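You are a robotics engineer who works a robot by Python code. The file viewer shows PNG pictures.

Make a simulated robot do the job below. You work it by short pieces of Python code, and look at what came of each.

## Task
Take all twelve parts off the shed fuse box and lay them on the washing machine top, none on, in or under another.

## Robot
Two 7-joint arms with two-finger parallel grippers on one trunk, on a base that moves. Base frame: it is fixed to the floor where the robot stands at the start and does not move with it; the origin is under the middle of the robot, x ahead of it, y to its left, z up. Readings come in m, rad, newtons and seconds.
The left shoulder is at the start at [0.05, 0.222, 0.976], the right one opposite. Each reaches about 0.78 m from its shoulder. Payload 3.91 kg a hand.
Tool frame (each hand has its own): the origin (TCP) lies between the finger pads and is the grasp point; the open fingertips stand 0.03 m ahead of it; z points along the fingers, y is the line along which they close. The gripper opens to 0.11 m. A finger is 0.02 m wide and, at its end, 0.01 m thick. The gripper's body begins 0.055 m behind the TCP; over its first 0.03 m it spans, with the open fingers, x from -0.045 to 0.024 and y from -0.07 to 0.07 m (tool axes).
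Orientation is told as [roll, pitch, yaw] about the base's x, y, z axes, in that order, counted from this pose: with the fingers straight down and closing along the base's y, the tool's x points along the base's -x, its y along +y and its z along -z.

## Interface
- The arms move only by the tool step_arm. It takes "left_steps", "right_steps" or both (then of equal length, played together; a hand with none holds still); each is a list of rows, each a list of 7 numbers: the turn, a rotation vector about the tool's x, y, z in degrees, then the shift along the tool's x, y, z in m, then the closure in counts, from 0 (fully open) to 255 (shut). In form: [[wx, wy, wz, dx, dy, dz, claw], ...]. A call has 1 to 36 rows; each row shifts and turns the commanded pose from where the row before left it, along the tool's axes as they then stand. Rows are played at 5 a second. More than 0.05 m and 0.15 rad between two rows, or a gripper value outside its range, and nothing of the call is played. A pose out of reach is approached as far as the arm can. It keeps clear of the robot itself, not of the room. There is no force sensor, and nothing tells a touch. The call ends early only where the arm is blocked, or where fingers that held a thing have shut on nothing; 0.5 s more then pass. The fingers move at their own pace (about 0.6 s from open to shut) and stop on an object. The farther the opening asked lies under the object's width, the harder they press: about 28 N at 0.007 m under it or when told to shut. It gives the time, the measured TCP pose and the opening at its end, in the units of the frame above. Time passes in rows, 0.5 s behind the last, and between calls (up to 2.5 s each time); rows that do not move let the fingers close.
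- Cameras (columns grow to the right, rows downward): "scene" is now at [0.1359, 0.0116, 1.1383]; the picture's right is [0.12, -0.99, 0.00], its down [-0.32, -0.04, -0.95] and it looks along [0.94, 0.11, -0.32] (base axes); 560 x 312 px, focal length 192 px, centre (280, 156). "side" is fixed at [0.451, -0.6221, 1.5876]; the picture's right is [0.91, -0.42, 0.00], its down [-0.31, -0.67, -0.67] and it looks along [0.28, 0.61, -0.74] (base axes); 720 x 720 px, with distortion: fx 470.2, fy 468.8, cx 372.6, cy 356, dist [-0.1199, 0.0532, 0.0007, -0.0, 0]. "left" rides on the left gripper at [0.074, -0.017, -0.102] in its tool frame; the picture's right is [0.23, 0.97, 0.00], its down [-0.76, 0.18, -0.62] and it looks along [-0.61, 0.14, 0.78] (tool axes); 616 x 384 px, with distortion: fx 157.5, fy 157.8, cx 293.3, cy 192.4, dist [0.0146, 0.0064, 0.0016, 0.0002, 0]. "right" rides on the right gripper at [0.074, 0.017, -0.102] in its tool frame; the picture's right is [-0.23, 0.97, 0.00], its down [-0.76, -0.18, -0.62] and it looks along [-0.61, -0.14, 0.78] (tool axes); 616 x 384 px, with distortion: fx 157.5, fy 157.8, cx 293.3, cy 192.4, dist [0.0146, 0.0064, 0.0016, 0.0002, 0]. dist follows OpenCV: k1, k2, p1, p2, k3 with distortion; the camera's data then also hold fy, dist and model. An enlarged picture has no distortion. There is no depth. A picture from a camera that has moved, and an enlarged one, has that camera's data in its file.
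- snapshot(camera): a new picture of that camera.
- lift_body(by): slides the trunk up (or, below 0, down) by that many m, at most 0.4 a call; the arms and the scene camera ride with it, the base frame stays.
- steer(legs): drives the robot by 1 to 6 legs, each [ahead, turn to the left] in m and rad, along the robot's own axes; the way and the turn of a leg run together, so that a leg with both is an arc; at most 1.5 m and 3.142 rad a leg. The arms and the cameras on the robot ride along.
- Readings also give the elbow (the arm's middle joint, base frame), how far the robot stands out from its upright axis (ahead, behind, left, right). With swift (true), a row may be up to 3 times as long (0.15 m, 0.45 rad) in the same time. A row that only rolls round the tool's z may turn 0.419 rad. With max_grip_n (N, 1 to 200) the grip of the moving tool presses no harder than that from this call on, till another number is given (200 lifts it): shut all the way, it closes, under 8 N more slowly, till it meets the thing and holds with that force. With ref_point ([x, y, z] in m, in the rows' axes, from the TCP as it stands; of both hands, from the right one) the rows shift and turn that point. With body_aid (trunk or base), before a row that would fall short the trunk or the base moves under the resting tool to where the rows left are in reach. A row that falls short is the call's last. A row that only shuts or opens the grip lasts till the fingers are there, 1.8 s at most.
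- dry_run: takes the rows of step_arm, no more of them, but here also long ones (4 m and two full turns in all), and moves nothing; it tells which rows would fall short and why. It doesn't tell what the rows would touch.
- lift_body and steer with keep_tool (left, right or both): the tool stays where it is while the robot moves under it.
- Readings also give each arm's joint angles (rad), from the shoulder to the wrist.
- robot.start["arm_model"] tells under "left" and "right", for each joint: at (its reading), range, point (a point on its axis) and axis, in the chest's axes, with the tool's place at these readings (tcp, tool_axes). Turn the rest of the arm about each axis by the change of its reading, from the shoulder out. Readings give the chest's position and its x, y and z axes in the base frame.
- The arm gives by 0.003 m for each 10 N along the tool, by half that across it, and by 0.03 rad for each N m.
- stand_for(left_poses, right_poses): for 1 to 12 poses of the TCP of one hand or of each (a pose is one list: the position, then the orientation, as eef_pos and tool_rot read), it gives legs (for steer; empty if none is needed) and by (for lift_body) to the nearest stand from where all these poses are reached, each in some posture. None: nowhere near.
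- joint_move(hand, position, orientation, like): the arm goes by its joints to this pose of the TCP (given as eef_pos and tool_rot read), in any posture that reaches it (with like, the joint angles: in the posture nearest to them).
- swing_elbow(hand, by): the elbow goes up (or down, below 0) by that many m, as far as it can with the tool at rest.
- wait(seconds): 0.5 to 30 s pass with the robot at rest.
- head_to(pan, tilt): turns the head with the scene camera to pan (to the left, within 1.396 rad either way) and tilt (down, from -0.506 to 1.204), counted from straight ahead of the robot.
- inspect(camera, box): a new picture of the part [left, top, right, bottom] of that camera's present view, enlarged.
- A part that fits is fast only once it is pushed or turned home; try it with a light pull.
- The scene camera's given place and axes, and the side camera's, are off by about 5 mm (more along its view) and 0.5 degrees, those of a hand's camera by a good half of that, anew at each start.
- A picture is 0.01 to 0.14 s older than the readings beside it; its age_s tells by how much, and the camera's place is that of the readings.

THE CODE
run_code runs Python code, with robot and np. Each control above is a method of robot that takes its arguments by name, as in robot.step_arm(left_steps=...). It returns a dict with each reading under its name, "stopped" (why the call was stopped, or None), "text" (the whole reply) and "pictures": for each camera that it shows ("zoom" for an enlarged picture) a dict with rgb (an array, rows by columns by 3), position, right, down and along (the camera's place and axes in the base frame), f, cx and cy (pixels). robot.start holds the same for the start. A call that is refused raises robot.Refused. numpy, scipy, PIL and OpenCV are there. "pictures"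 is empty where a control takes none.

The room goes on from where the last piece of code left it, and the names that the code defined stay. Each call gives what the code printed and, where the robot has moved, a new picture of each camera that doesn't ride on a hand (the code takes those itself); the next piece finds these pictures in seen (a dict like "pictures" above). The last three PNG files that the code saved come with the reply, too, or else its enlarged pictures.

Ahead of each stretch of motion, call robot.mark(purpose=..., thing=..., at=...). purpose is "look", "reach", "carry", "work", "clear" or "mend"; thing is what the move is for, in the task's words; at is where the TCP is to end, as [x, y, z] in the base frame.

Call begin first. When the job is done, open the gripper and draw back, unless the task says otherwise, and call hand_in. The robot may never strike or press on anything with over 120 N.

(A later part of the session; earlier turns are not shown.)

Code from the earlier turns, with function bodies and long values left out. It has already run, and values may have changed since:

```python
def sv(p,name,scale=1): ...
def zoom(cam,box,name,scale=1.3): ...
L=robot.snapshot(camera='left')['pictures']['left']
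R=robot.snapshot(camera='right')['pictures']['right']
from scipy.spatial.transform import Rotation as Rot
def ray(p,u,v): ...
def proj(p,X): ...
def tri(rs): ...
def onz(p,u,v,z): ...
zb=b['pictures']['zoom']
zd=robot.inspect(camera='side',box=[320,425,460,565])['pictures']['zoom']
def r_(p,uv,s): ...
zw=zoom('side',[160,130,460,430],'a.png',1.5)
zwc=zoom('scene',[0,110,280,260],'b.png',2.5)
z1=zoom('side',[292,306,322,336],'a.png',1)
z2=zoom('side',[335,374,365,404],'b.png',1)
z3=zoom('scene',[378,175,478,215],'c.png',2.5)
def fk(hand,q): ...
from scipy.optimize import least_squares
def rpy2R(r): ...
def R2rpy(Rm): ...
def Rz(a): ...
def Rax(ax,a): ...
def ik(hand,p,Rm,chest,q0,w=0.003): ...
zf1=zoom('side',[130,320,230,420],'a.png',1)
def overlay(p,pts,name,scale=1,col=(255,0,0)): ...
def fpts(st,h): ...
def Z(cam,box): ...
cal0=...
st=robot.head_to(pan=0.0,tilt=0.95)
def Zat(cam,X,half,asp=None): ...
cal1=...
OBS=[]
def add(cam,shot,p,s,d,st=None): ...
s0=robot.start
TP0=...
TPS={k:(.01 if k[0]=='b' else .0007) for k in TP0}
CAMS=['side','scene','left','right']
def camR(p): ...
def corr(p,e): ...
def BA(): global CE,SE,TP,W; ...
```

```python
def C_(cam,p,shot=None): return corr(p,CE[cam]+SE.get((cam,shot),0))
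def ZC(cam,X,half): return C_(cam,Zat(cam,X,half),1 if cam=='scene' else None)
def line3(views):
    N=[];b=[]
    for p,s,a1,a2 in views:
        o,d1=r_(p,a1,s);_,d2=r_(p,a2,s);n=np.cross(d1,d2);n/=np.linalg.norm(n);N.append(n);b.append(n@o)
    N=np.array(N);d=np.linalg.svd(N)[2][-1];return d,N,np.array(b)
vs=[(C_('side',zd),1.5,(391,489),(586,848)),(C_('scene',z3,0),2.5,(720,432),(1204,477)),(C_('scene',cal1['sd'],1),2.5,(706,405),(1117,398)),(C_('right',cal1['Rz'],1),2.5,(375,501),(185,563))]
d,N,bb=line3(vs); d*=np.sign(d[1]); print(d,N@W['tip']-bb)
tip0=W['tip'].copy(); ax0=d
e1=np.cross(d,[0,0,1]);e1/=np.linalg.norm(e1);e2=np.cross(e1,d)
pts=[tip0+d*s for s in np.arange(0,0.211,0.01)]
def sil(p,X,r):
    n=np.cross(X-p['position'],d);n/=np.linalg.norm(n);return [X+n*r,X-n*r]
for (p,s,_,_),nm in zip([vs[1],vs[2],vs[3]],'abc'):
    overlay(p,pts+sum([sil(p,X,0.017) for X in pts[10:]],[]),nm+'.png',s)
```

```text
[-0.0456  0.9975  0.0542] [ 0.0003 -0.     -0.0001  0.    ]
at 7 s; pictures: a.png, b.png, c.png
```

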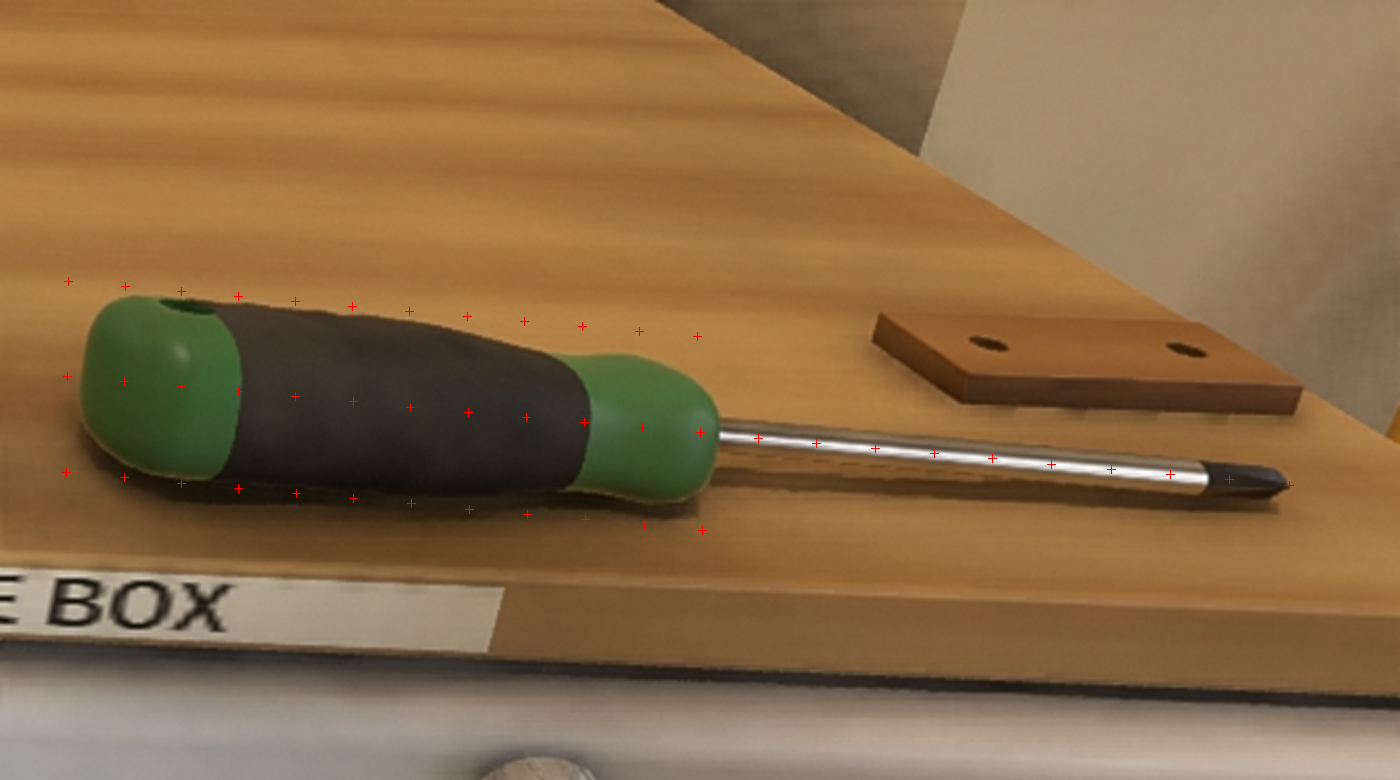

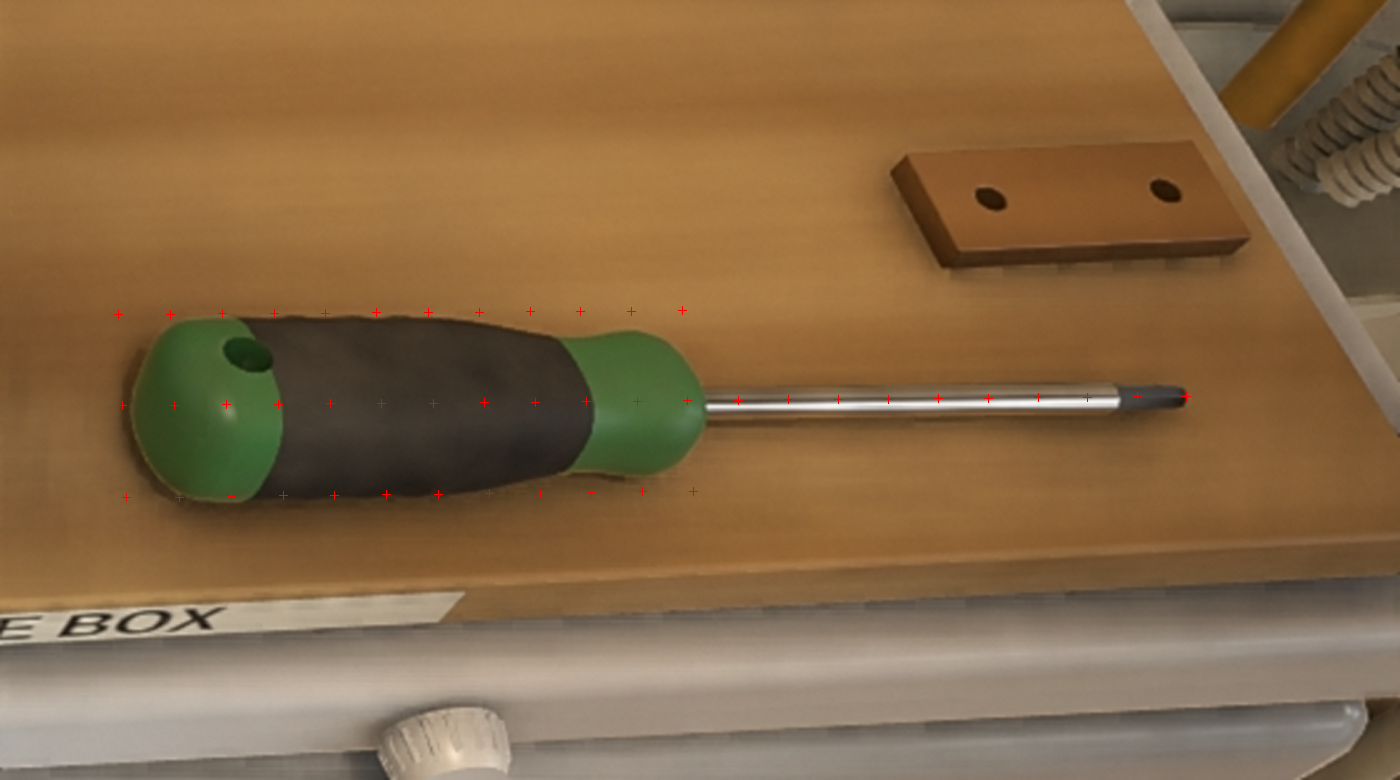

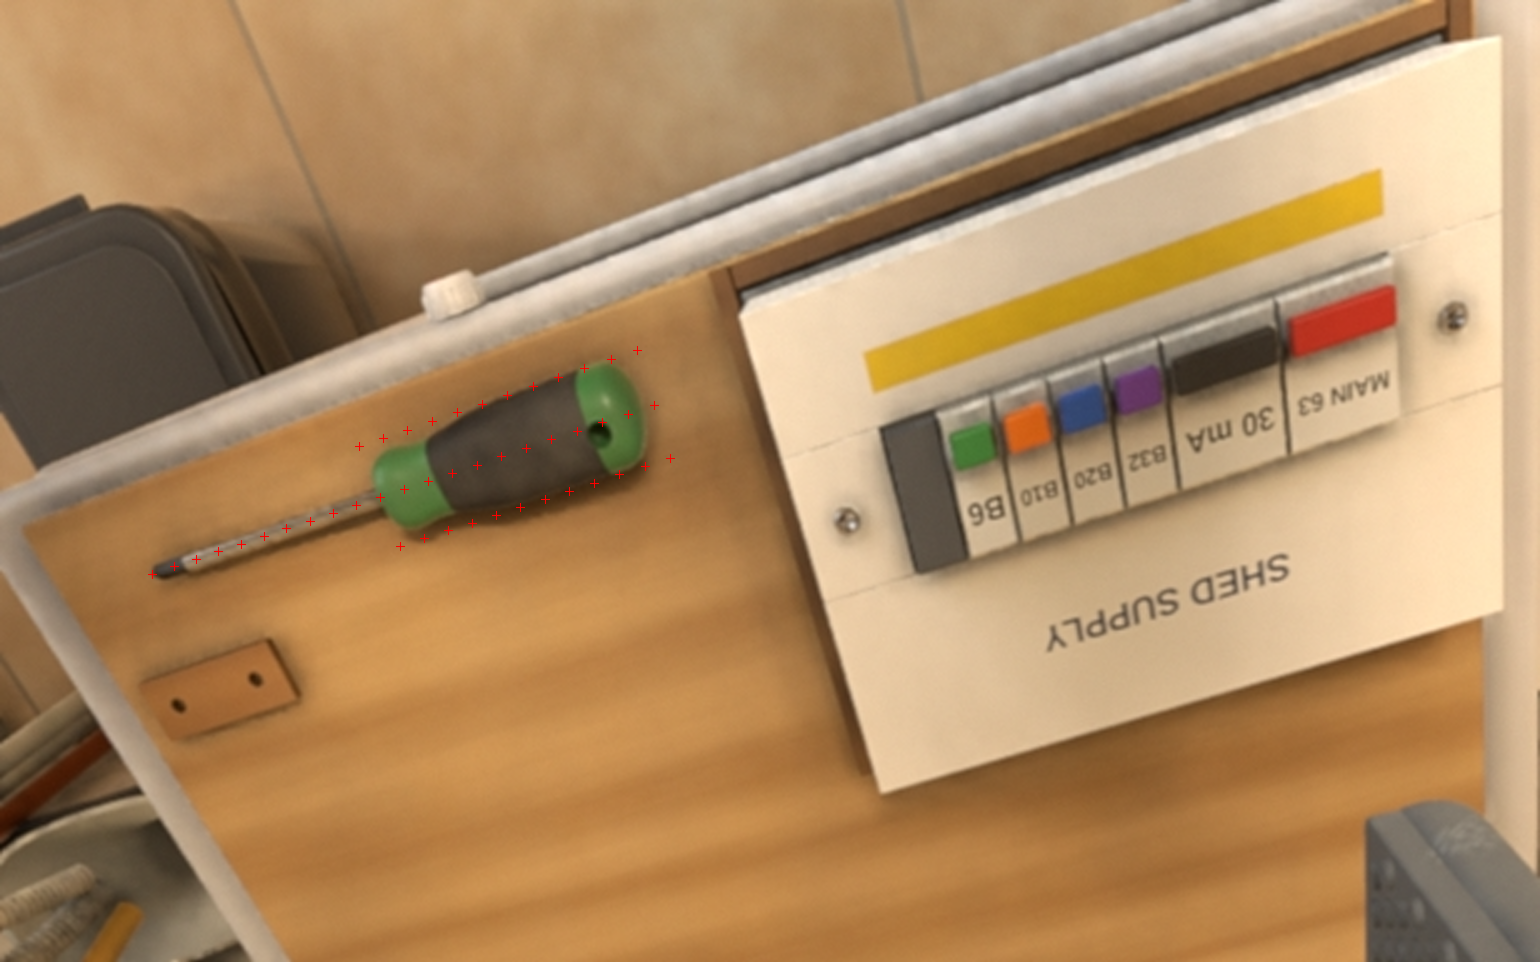

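```python
from scipy.ndimage import gaussian_filter1d
def claw(w): return float(np.clip(255*(1-w/0.11),0,255))
def meas(h): return np.array(st[h+'_eef_pos'],float),rpy2R(st[h+'_tool_rot'])
CMD={h:[*meas(h),0.0] for h in('left','right')}
def sync(h): CMD[h][0],CMD[h][1]=meas(h)
def WP(p=None,R=None,w=None,v=0.22,om=0.68,T=None): return dict(p=p,R=R,w=w,v=v,om=om,T=T)
def plan(h,wps,sm=0.10,start=None):
    p,Rm,c=start or CMD[h]; dt=0.01; P=[p];Q=[Rot.from_matrix(Rm).as_quat()];Cc=[c]
    for k in wps:
        p1=p if k['p'] is None else np.array(k['p'],float); R1=Rm if k['R'] is None else k['R']; c1=c if k['w'] is None else claw(k['w'])
        rv=Rot.from_matrix(R1@Rm.T).as_rotvec()
        T=max(np.linalg.norm(p1-p)/k['v'],np.linalg.norm(rv)/k['om'],k['T'] or 0,dt); n=int(np.ceil(T/dt))
        for i in range(1,n+1):
            a=i/n; P.append(p+(p1-p)*a); q=(Rot.from_rotvec(rv*a)*Rot.from_matrix(Rm)).as_quat(); Q.append(q*np.sign(q@Q[-1])); Cc.append(c+(c1-c)*a)
        p,Rm,c=p1,R1,c1
    A=np.c_[np.array(P),np.array(Q),Cc]
    if sm:
        pad=int(1.5*sm/dt); A=np.r_[np.repeat(A[:1],pad,0),A,np.repeat(A[-1:],pad,0)]; A[:,:7]=gaussian_filter1d(A[:,:7],sm/dt,axis=0,mode='nearest')
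    n=max(1,int(np.ceil((len(A)-1)*dt/0.2-1e-6))); ts=np.linspace(0,len(A)-1,n+1)[1:]
    B=np.array([np.interp(ts,np.arange(len(A)),A[:,j]) for j in range(8)]).T
    out=[(b_[:3],Rot.from_quat(b_[3:7]).as_matrix(),float(b_[7])) for b_ in B]; out[-1]=(p,Rm,c)
    return out
def torows(h,poses,start=None):
    p,Rm,_=start or CMD[h]; rows=[]
    for p1,R1,c in poses:
        r=np.r_[np.degrees(Rot.from_matrix(Rm.T@R1).as_rotvec()),Rm.T@(p1-p)]; r[np.abs(r)<1e-8]=0
        rows.append([float(x) for x in r]+[int(round(c))]); p,Rm=p1,R1
    return rows
def report(h):
    p,Rm=meas(h); print(h,'pos',p,'err mm',((p-CMD[h][0])*1000).round(1),'mrad',(Rot.from_matrix(Rm@CMD[h][1].T).as_rotvec()*1000).round(0),'w',st[h+'_width'],'q',st[h+'_joint angles'])
def go(left=None,right=None,dry=False,quiet=False,**kw):
    global st
    ps={h:list(x) for h,x in(('left',left),('right',right)) if x}; n=max(map(len,ps.values()))
    for h in ps: ps[h]+= [ps[h][-1]]*(n-len(ps[h]))
    if dry:
        k=int(np.ceil(n/36)); print(n,'rows',robot.dry_run(**{h+'_steps':torows(h,ps[h][::-1][::k][::-1]) for h in ps})['text']); return
    for i in range(0,n,36):
        st=robot.step_arm(**{h+'_steps':torows(h,ps[h][i:i+36]) for h in ps},**kw)
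        for h in ps: CMD[h]=list(ps[h][i:i+36][-1])
        if st['stopped']:
            print('STOPPED',st['text'])
            for h in ps: report(h); sync(h)
            raise RuntimeError('stopped')
    if not quiet:
        for h in ps: report(h)
        print('t',st['t'],'chest',st['chest position'])
zt=np.array([0,0,-1.]); zt=zt-ax0*(zt@ax0); zt/=np.linalg.norm(zt)
Rg=np.array([ax0,np.cross(zt,ax0),zt]).T
pg=tip0+ax0*0.138-zt*0.0205
print(pg,R2rpy(Rg))
pr=plan('right',[WP(pg+[0,0,0.07],Rg,0.06),WP(pg+[0,0,0.015],v=0.12),WP(pg,v=0.05)])
HH=np.radians(65)
RLh=rpy2R([0,0,HH-np.pi])
pl=plan('left',[WP([0.61,0.10,1.27],RLh,0.06,om=0.72)])
go(left=pl,right=pr,dry=True)
```

```text
[ 0.5963 -0.2656  0.9013] [-0.      0.0543 -1.5252]
17 rows every row is in reach
at 7 s; pictures: scene, side
```

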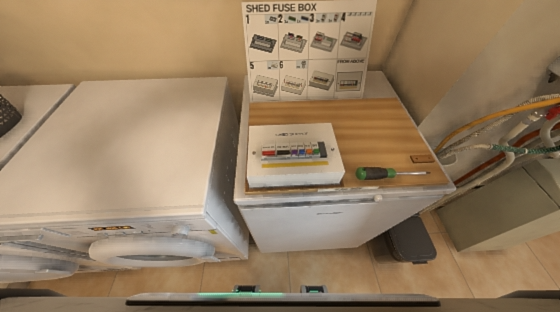

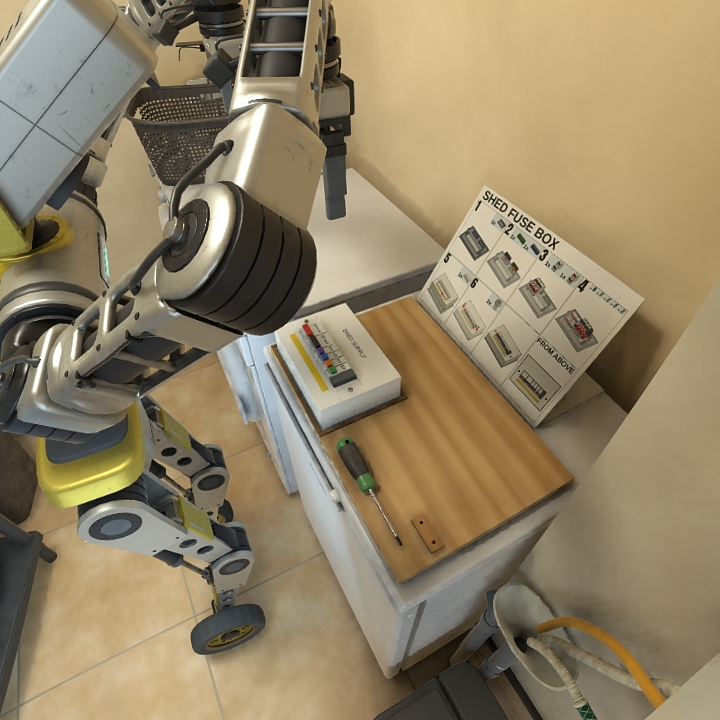

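```python
robot.mark(purpose='reach',thing='screwdriver',at=pg.tolist())
go(right=pr)
a=ZC('right',pg+[0,0,-.02],130); overlay(a,pts+fpts(st,'right'),'a.png',2)
b=ZC('scene',pg,60); overlay(b,pts+fpts(st,'right'),'b.png',2)
```

```text
right pos [ 0.597  -0.2649  0.9007] err mm [ 0.7  0.7 -0.6] mrad [-0.  4.  3.] w 0.0609 q [1.669, 1.066, -2.145, 2.002, -1.702, 1.068, -0.677]
t 10.2 chest [0.2265, 0.0002, 1.2171]
at 10 s; pictures: scene, side, a.png, b.png
```

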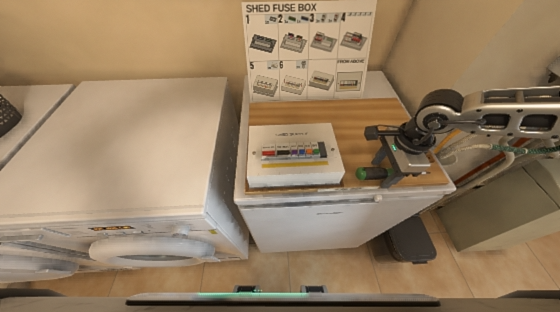

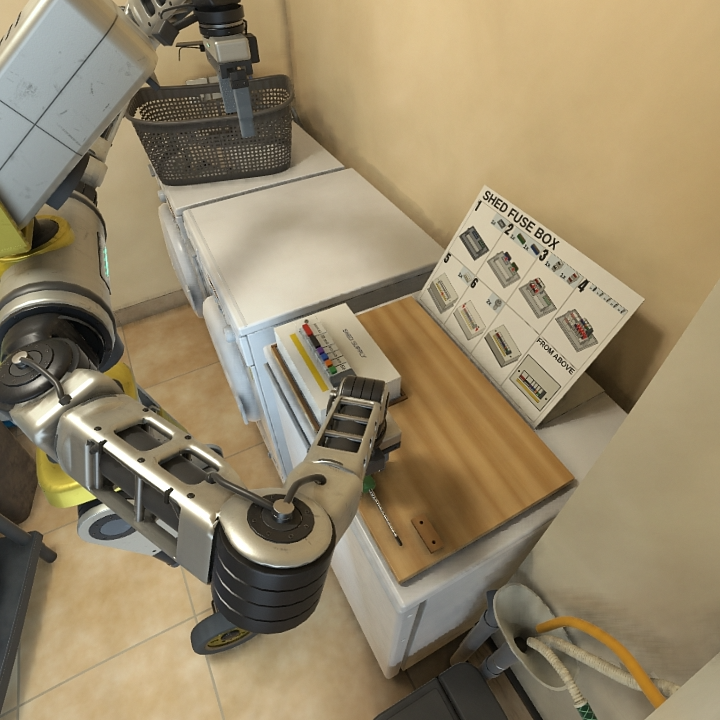

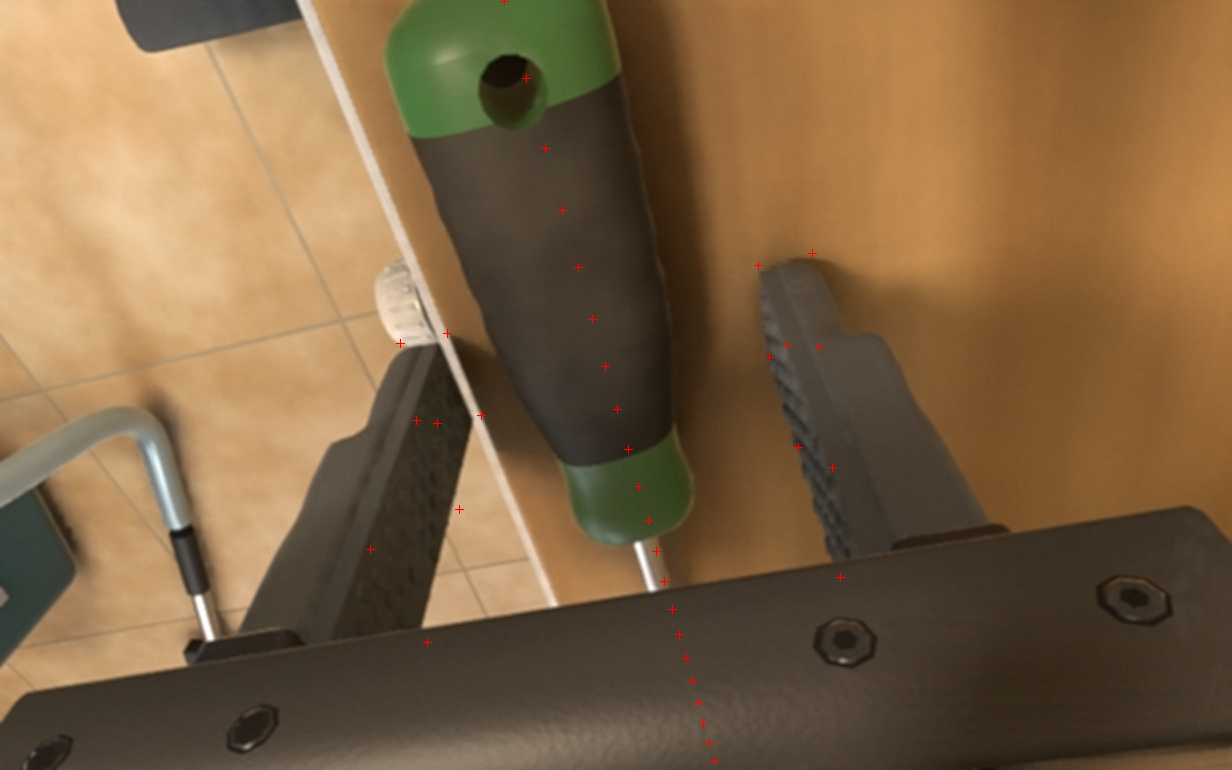

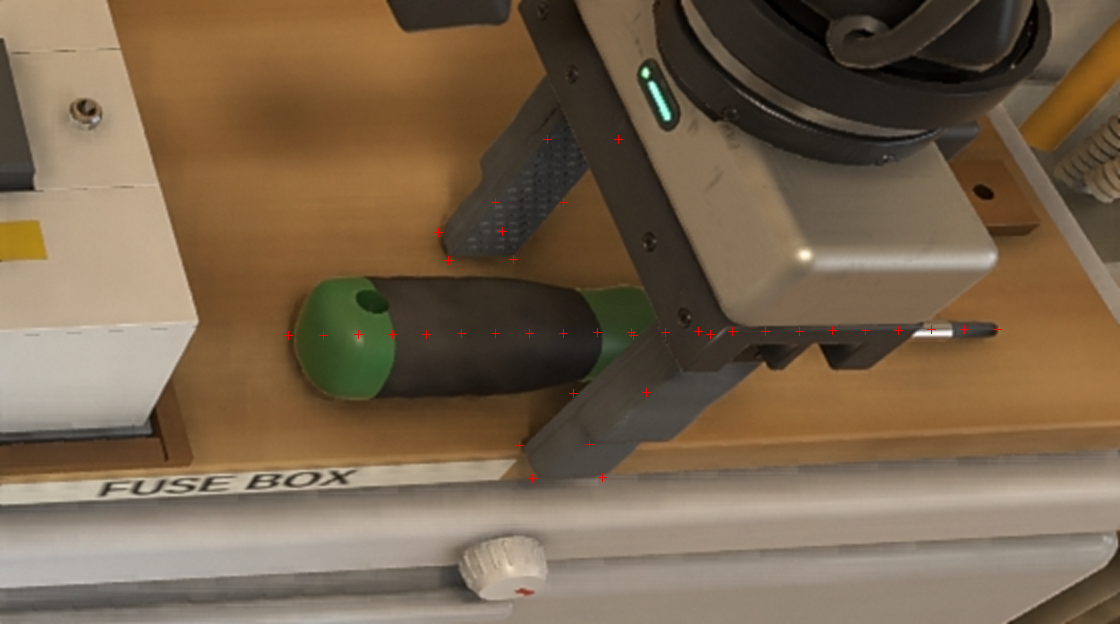

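```python
def hold(h,w=None,n=1):
    p,Rm,c=CMD[h]; return [(p,Rm,c if w is None else claw(w))]*n
go(right=hold('right',0))
hd=np.array([np.cos(HH),np.sin(HH),0]); RRh=np.array([[0,0,1.],np.cross(hd,[0,0,1.]),hd]).T
AXH=np.array([0.628,-0.12,0.975])
pRh=AXH+[0,0,0.138]-hd*0.0205
pr=plan('right',[WP(pg+[0,0,0.08],v=0.15),WP(pRh,RRh)])
pl=plan('left',[WP(AXH+[0,0,0.262],RLh,0.06,T=3.2)])
go(left=pl,right=pr,dry=True)
a=ZC('right',pg+[0,0,-.02],130); overlay(a,pts+fpts(st,'right'),'a.png',1.5)
```

```text
right pos [ 0.5965 -0.265   0.9005] err mm [ 0.2  0.6 -0.8] mrad [-0.  4.  4.] w 0.031 q [1.669, 1.068, -2.145, 2.004, -1.703, 1.066, -0.675]
t 11.2 chest [0.2264, 0.0002, 1.2171]
18 rows every row is in reach
at 11 s; pictures: scene, side, a.png
```

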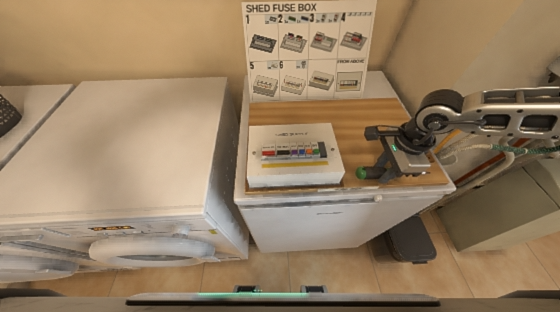

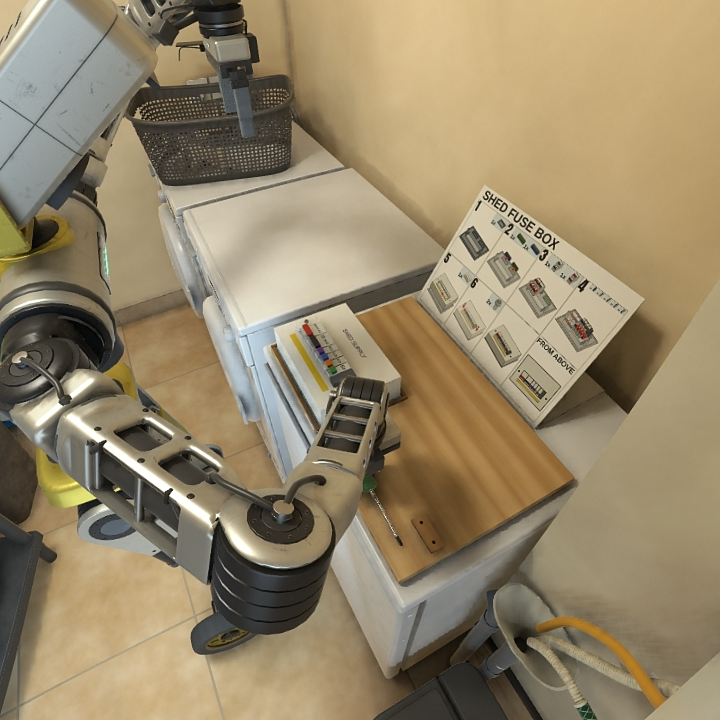

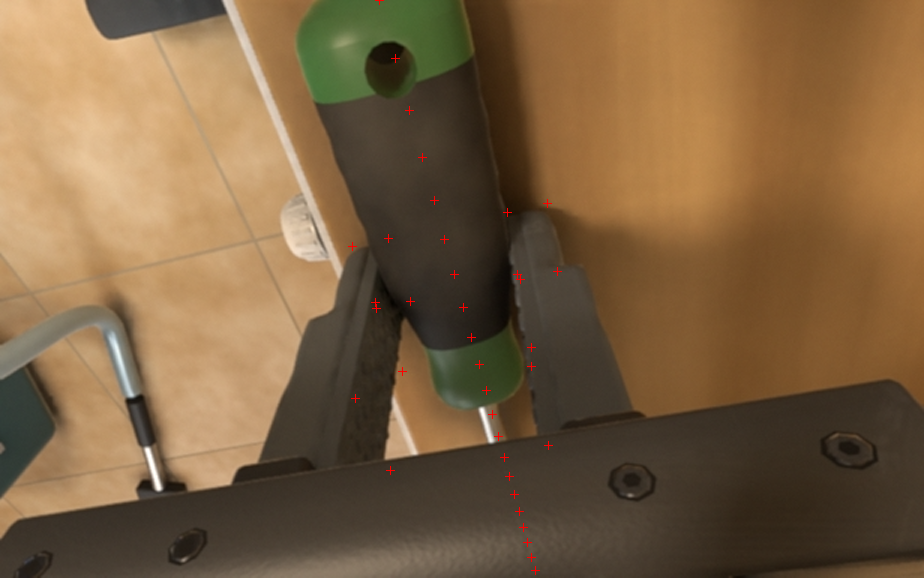

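```python
robot.mark(purpose='carry',thing='screwdriver',at=pRh.tolist())
go(left=pl,right=pr)
ptsH=[AXH+[0,0,s] for s in np.arange(0,0.211,0.01)]
a=ZC('scene',AXH+[0,0,.13],120); overlay(a,ptsH+fpts(st,'right')+fpts(st,'left'),'a.png',2.5)
b=ZC('side',AXH+[0,0,.13],90); overlay(b,ptsH+fpts(st,'right')+fpts(st,'left'),'b.png',1.5)
c=ZC('left',AXH+[0,0,.16],100); overlay(c,ptsH+fpts(st,'right')+fpts(st,'left'),'c.png',2)
```

```text
left pos [ 0.6266 -0.1182  1.2371] err mm [-1.4  1.8  0.1] mrad [ 3.  4. -3.] w 0.061 q [2.051, -0.206, -1.471, 1.0, 1.979, -1.815, -0.728]
right pos [ 0.6201 -0.1385  1.1135] err mm [0.8 0.1 0.5] mrad [-1.  6.  2.] w 0.0309 q [1.112, 1.386, -1.478, 2.218, 0.393, 0.356, -2.281]
t 15.3 chest [0.2265, 0.0002, 1.2172]
at 15 s; pictures: scene, side, a.png, b.png, c.png
```

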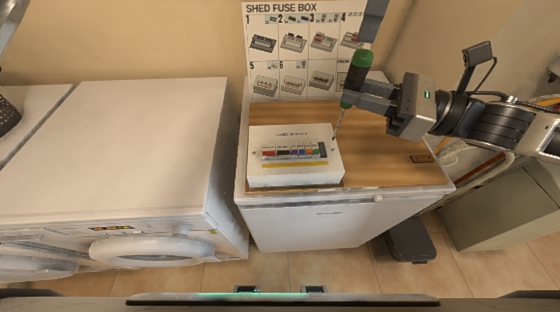

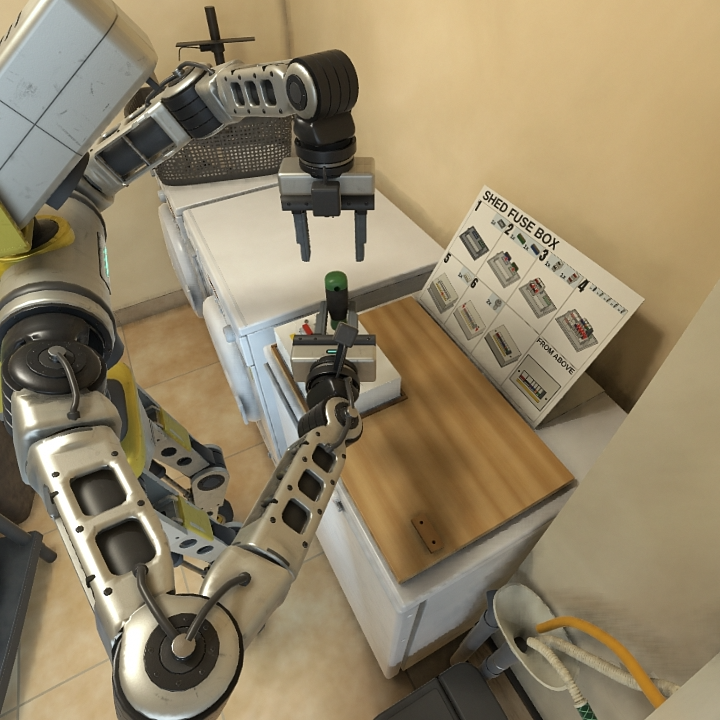

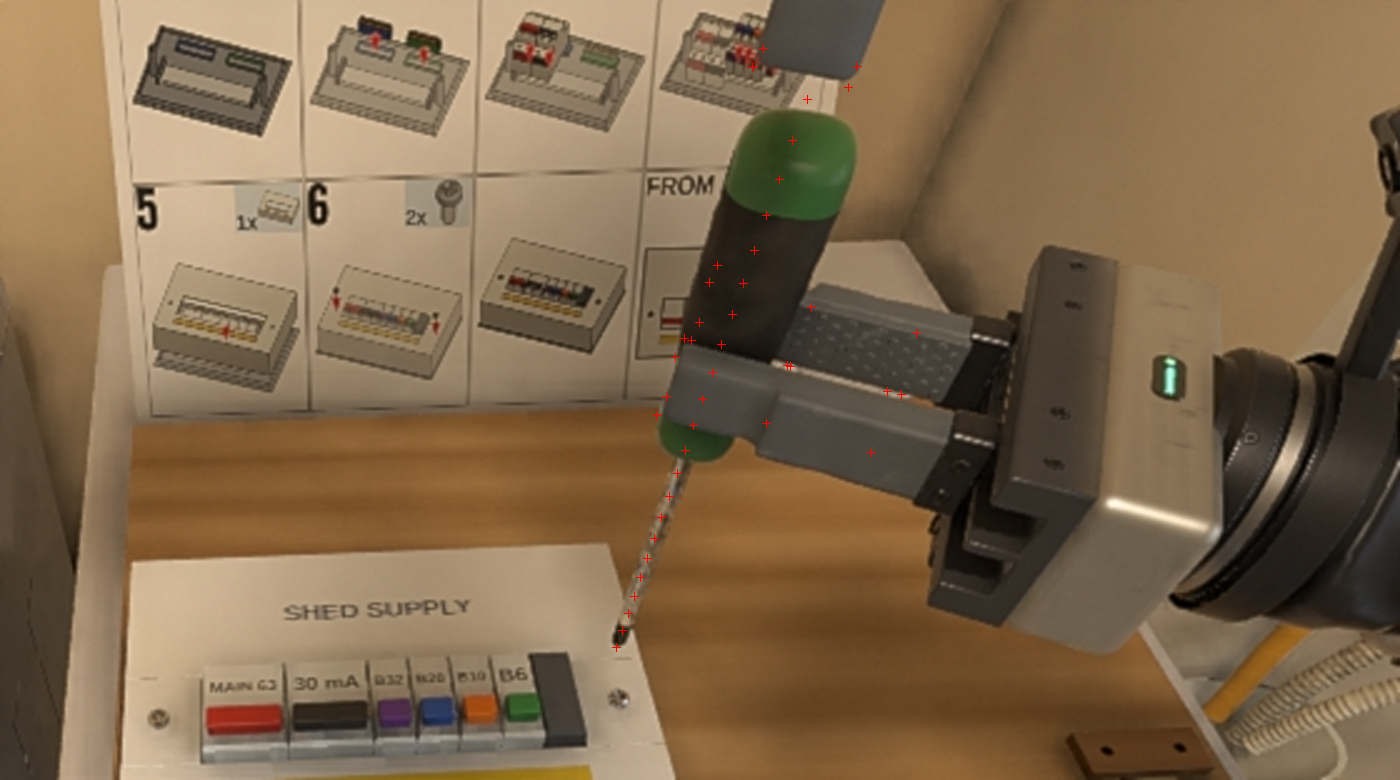

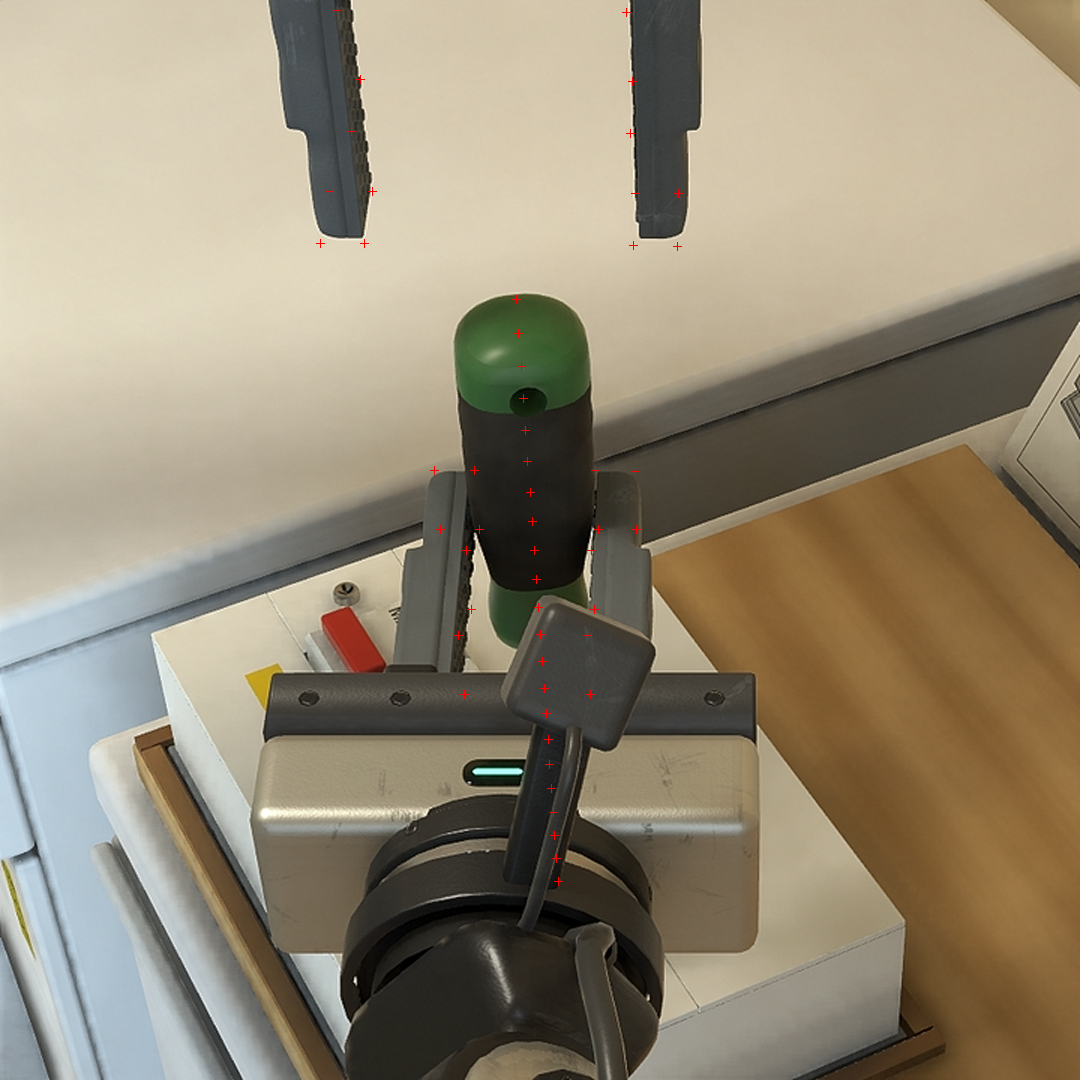

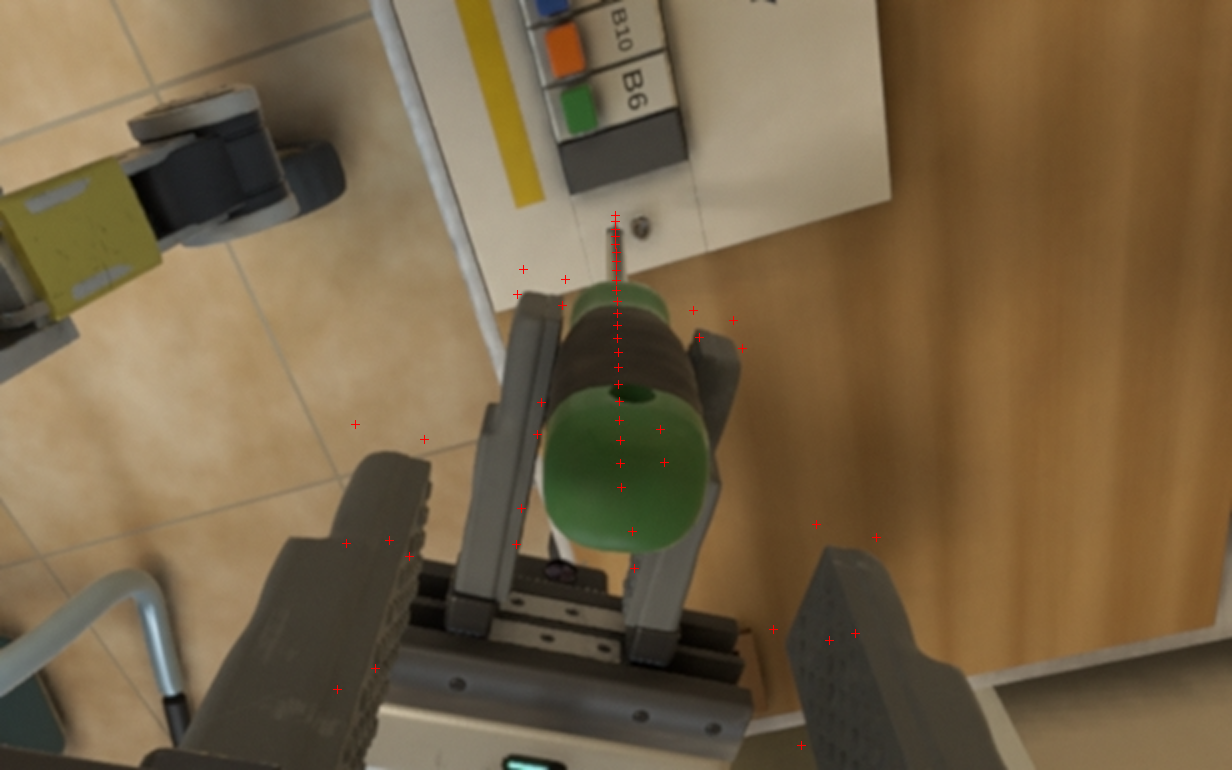

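```python
def intool(p,s,h):
    t=np.array(s[h+'_eef_pos']);Rm=rpy2R(s[h+'_tool_rot']); return Rm.T@(p['position']-t), Rot.from_matrix(Rm.T@camR(p)).as_rotvec()
for h,k in(('left','Lz'),('right','Rz')):
    print(h,intool(cal0[k],s0,h)); print(h,intool(cal1[k],cal1['st'],h)); r=robot.snapshot(camera=h); print(h,intool(r['pictures'][h],st,h)); print(h,intool(Zat(h,AXH+[0,0,.16],100),st,h))
print(r.keys())
print(cal1['box']['position'],cal1['box']['along'],seen['scene']['position'],seen['scene']['along'])
```

```text
left (array([ 0.0744, -0.0194, -0.1028]), array([-0.5671, -0.4508,  1.2891]))
left (array([ 0.0743, -0.0186, -0.1031]), array([-0.5646, -0.4505,  1.2871]))
left (array([ 0.0716, -0.0173, -0.1021]), array([-0.5696, -0.4512,  1.2847]))
left (array([ 0.0716, -0.0173, -0.1021]), array([-0.5696, -0.4512,  1.2847]))
right (array([ 0.0745,  0.0174, -0.1011]), array([-0.4791, -0.604 ,  1.7238]))
right (array([ 0.0739,  0.0162, -0.1027]), array([-0.4806, -0.6035,  1.7246]))
right (array([ 0.0732,  0.0166, -0.1031]), array([-0.4782, -0.6024,  1.7216]))
right (array([ 0.0732,  0.0166, -0.1031]), array([-0.4782, -0.6024,  1.7216]))
dict_keys(['stopped', 'text', 'taken', 'pictures'])
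[ 0.3413 -0.      1.323 ] [ 0.5819 -0.0006 -0.8133] [ 0.3413 -0.      1.3234] [ 0.5817 -0.0006 -0.8134]
at 15 s; pictures: 061_zoom.png, 064_zoom.png
```

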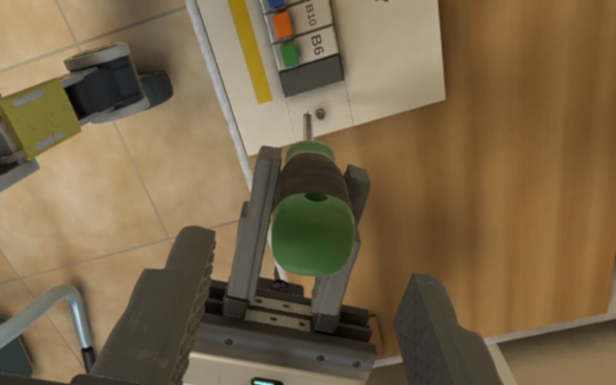

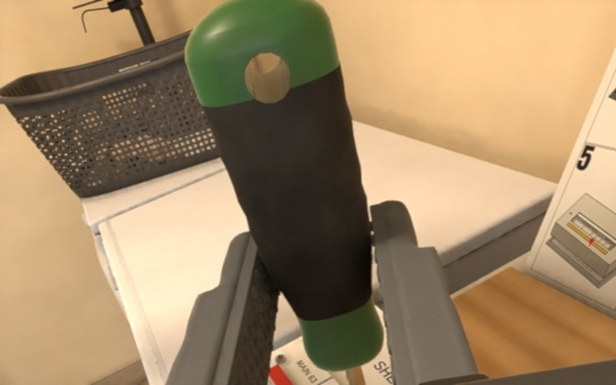

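```python
def mkmount(s):
    pos=np.array([0.074,s*0.017,-0.102]); al=np.array([-0.6075,-s*0.1420,0.7815]); al/=np.linalg.norm(al)
    r=np.array([-s*0.2278,0.9737,0]); r-=al*(r@al); r/=np.linalg.norm(r); return pos,np.array([r,np.cross(al,r),al]).T
MT={'left':mkmount(-1),'right':mkmount(1)}
print([Rot.from_matrix(MT[h][1]).as_rotvec() for h in MT])
def toolfromcam(p,h):
    Rm=camR(p)@MT[h][1].T; return np.array(p['position'])-Rm@MT[h][0],Rm
def camstate(s,pL=None,pR=None):
    s=dict(s)
    for h,p in(('left',pL),('right',pR)):
        if p is None: p=robot.snapshot(camera=h)['pictures'][h]
        t,Rm=toolfromcam(p,h); s[h+'_eef_pos']=t; s[h+'_tool_rot']=R2rpy(Rm)
    return s
s0c=camstate(s0,L,R); OBS[:]=[o[:6]+((s0c if o[6] is not None else None),) for o in OBS]
s2c=camstate(st)
for h in MT: print(h,s0c[h+'_eef_pos']-s0[h+'_eef_pos'],s2c[h+'_eef_pos']-st[h+'_eef_pos'],s2c[h+'_eef_pos']-CMD[h][0],Rot.from_matrix(rpy2R(s2c[h+'_tool_rot'])@CMD[h][1].T).as_rotvec())
ra=Zat('scene',AXH+[0,0,.13],120); rb=Zat('side',AXH+[0,0,.13],90); rc=Zat('left',AXH+[0,0,.16],100)
add('scene',1,ra,2.5,{'right:b4':(1078,266),'right:b3':(1072,305),'right:b2':(1060,413),'right:b1':(1054,464)},s2c)
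add('side',0,rb,1.5,{'right:b1':(309,698),'right:b2':(400,698),'right:b4':(714,698)},s2c)
add('left',2,rc,2,dict(BR=(891,198),y3=(545,201),y4=(517,208),sR=(641,227),FR=(498,312)))
BA()
for k in ('sL','sR','tip','FR','WFR'): print(k,W[k])
for nm,cam,p,s in(('a','scene',ra,2.5),('b','side',rb,1.5),('c','left',rc,2)): overlay(C_(cam,p,1 if cam=='scene' else None),ptsH+fpts(s2c,'right')+fpts(s2c,'left'),nm+'.png',s)
```

```text
[array([-0.5681, -0.4507,  1.2867]), array([-0.4789, -0.6036,  1.7239])]
left [-0.0004 -0.0026  0.0007] [-0.0012 -0.0023  0.0003] [-0.0026 -0.0005  0.0004] [ 0.0015  0.0045 -0.001 ]
right [-0.0005  0.0003 -0.0008] [-0.0007 -0.0009 -0.0008] [ 0.0001 -0.0008 -0.0003] [-0.0008  0.0032  0.0025]
rms 0.3644148579870118 [('left', 0, 'left:pn', np.float64(2.1)), ('scene', 0, 'blk', np.float64(1.9)), ('side', 0, 'blk', np.float64(1.8)), ('side', 0, 'y1', np.float64(1.5)), ('left', 0, 'left:pf', np.float64(1.3))]
side [-0.4228 -2.1341  5.6639 -1.9455  2.6787  2.6902]
scene [-0.1114  3.086   3.0547 -7.2214 -2.1733 -3.1561]
left [-3.5397  1.1308 -5.4654  1.2674  3.7233  3.5518]
right [ 1.3338 -0.2193  1.7311  0.0062 -0.5937  2.7118]
sL [0.6238 0.0662 0.9324]
sR [ 0.6353 -0.1328  0.9322]
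tip [ 0.6017 -0.4017  0.8731]
FR [ 0.571  -0.1519  0.9283]
WFR [0.5167 0.1954 0.8505]
at 15 s; pictures: a.png, b.png, c.png
```

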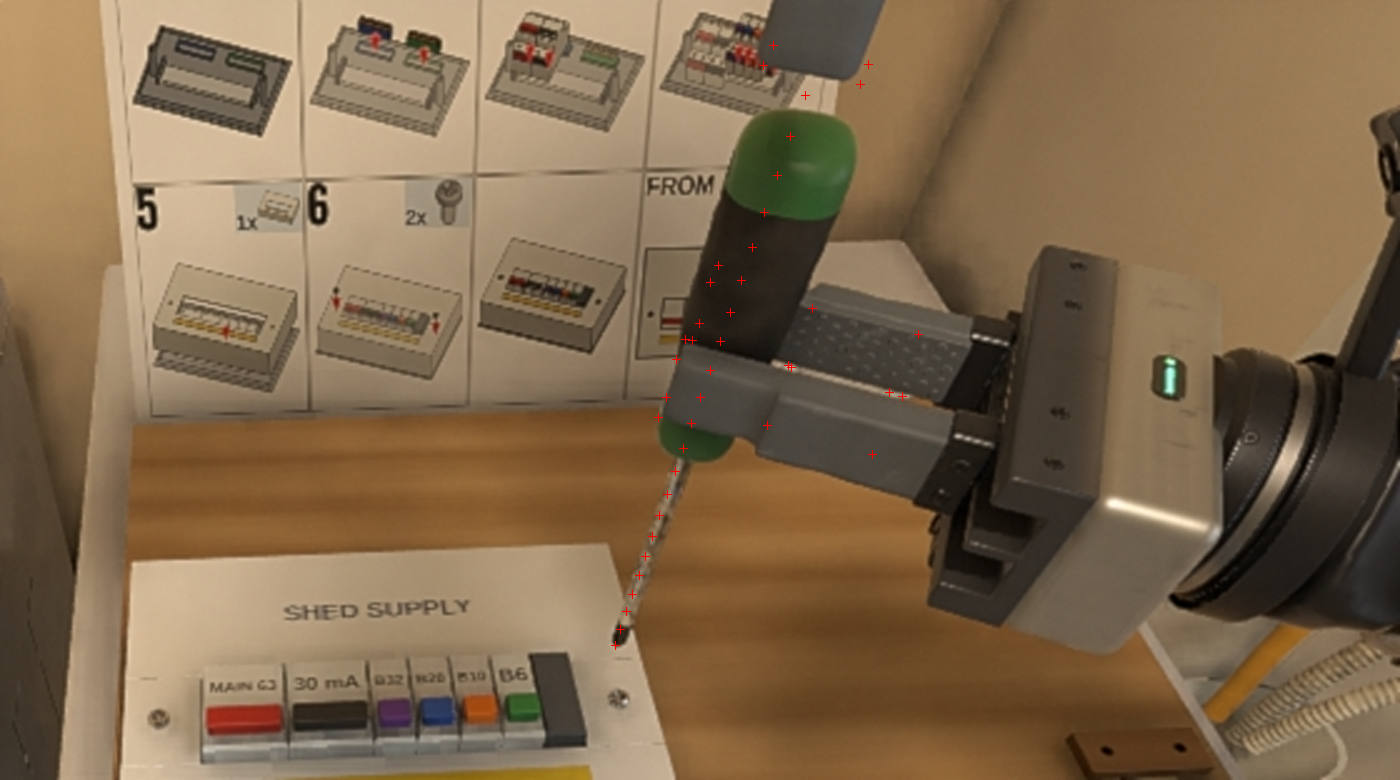

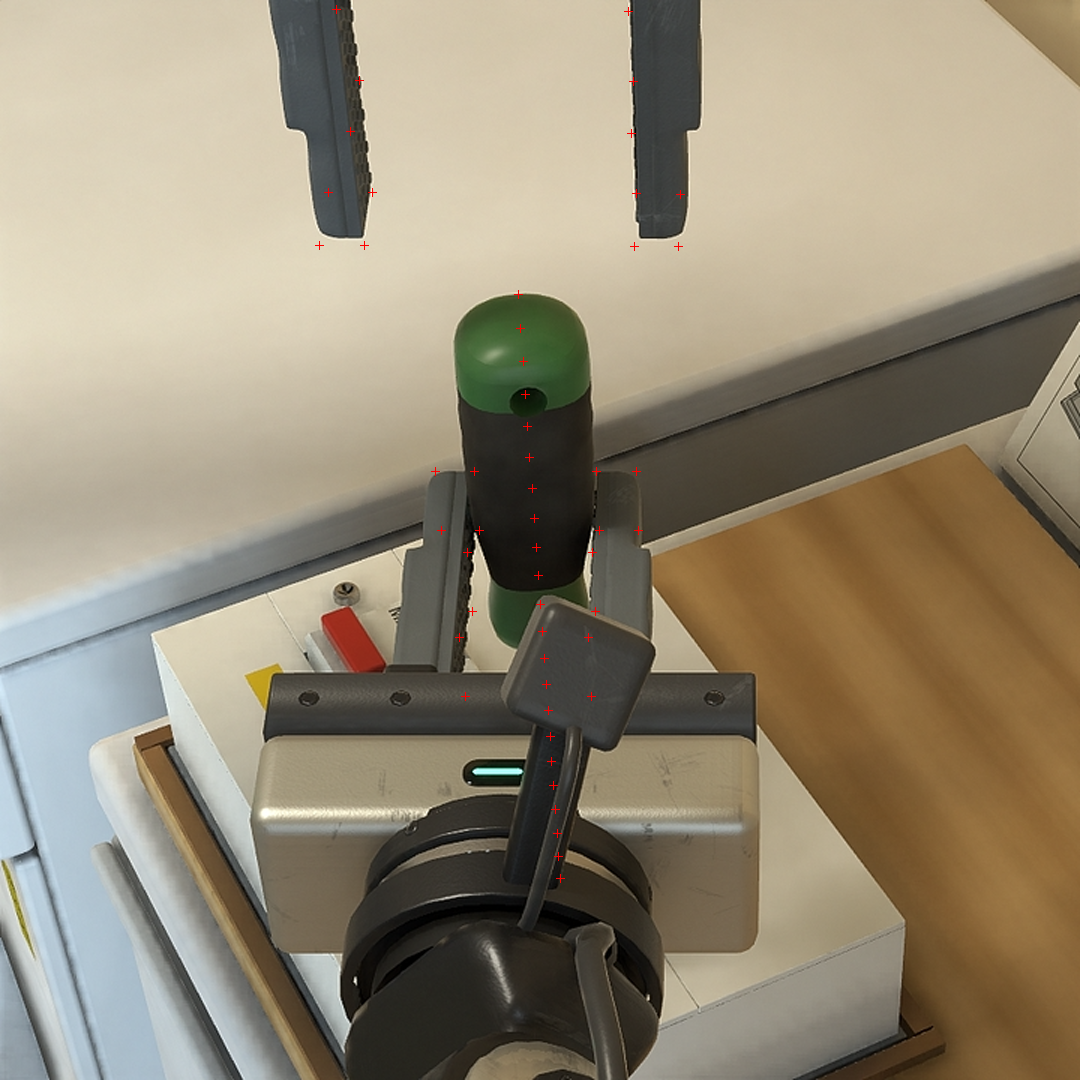

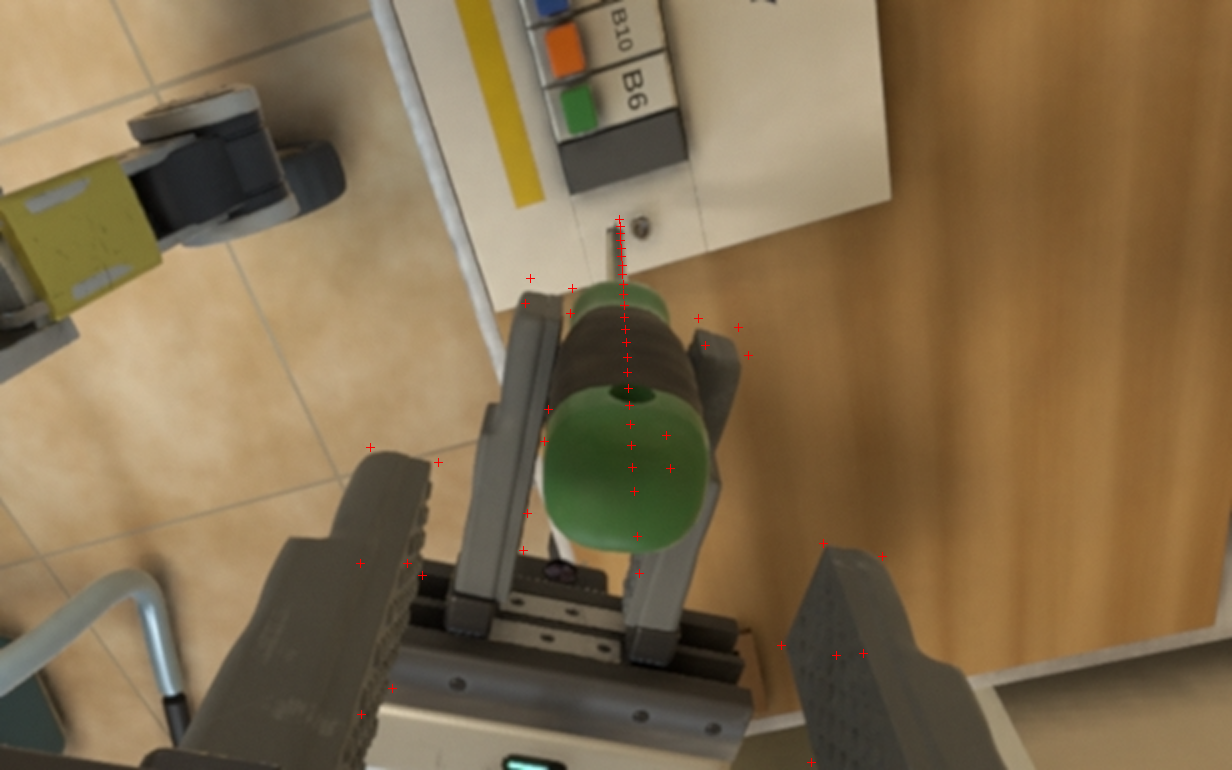

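```python
pLh=AXH+[0.0024,-0.002,0.184]
robot.mark(purpose='reach',thing='screwdriver',at=pLh.tolist())
go(left=plan('left',[WP(pLh,Rax([1,0,0],-0.002)@RLh,0.04,v=0.08)]))
s3c=camstate(st)
ra=Zat('scene',AXH+[0,0,.16],60); rb=Zat('side',AXH+[0,0,.2],60); rc=Zat('left',AXH+[0,0,.1],90); rd=Zat('right',AXH+[0,0,.2],150)
def axp(s,h='left'): return [s[h+'_eef_pos']+rpy2R(s[h+'_tool_rot'])@[0,0,z] for z in np.arange(-0.026,0.19,0.01)]
for nm,cam,p,s in(('a','scene',ra,2.5),('b','side',rb,1.5),('c','left',rc,2)): overlay(C_(cam,p,1 if cam=='scene' else None),axp(s3c)+fpts(s3c,'left'),nm+'.png',s)
```

```text
left pos [ 0.6283 -0.1235  1.1585] err mm [-2.1 -1.5 -0.5] mrad [-4.  6. -1.] w 0.0403 q [1.923, -0.164, -1.562, 1.169, 1.916, -1.655, -0.656]
t 17.2 chest [0.2265, 0.0002, 1.2167]
at 17 s; pictures: scene, side, a.png, b.png, c.png
```

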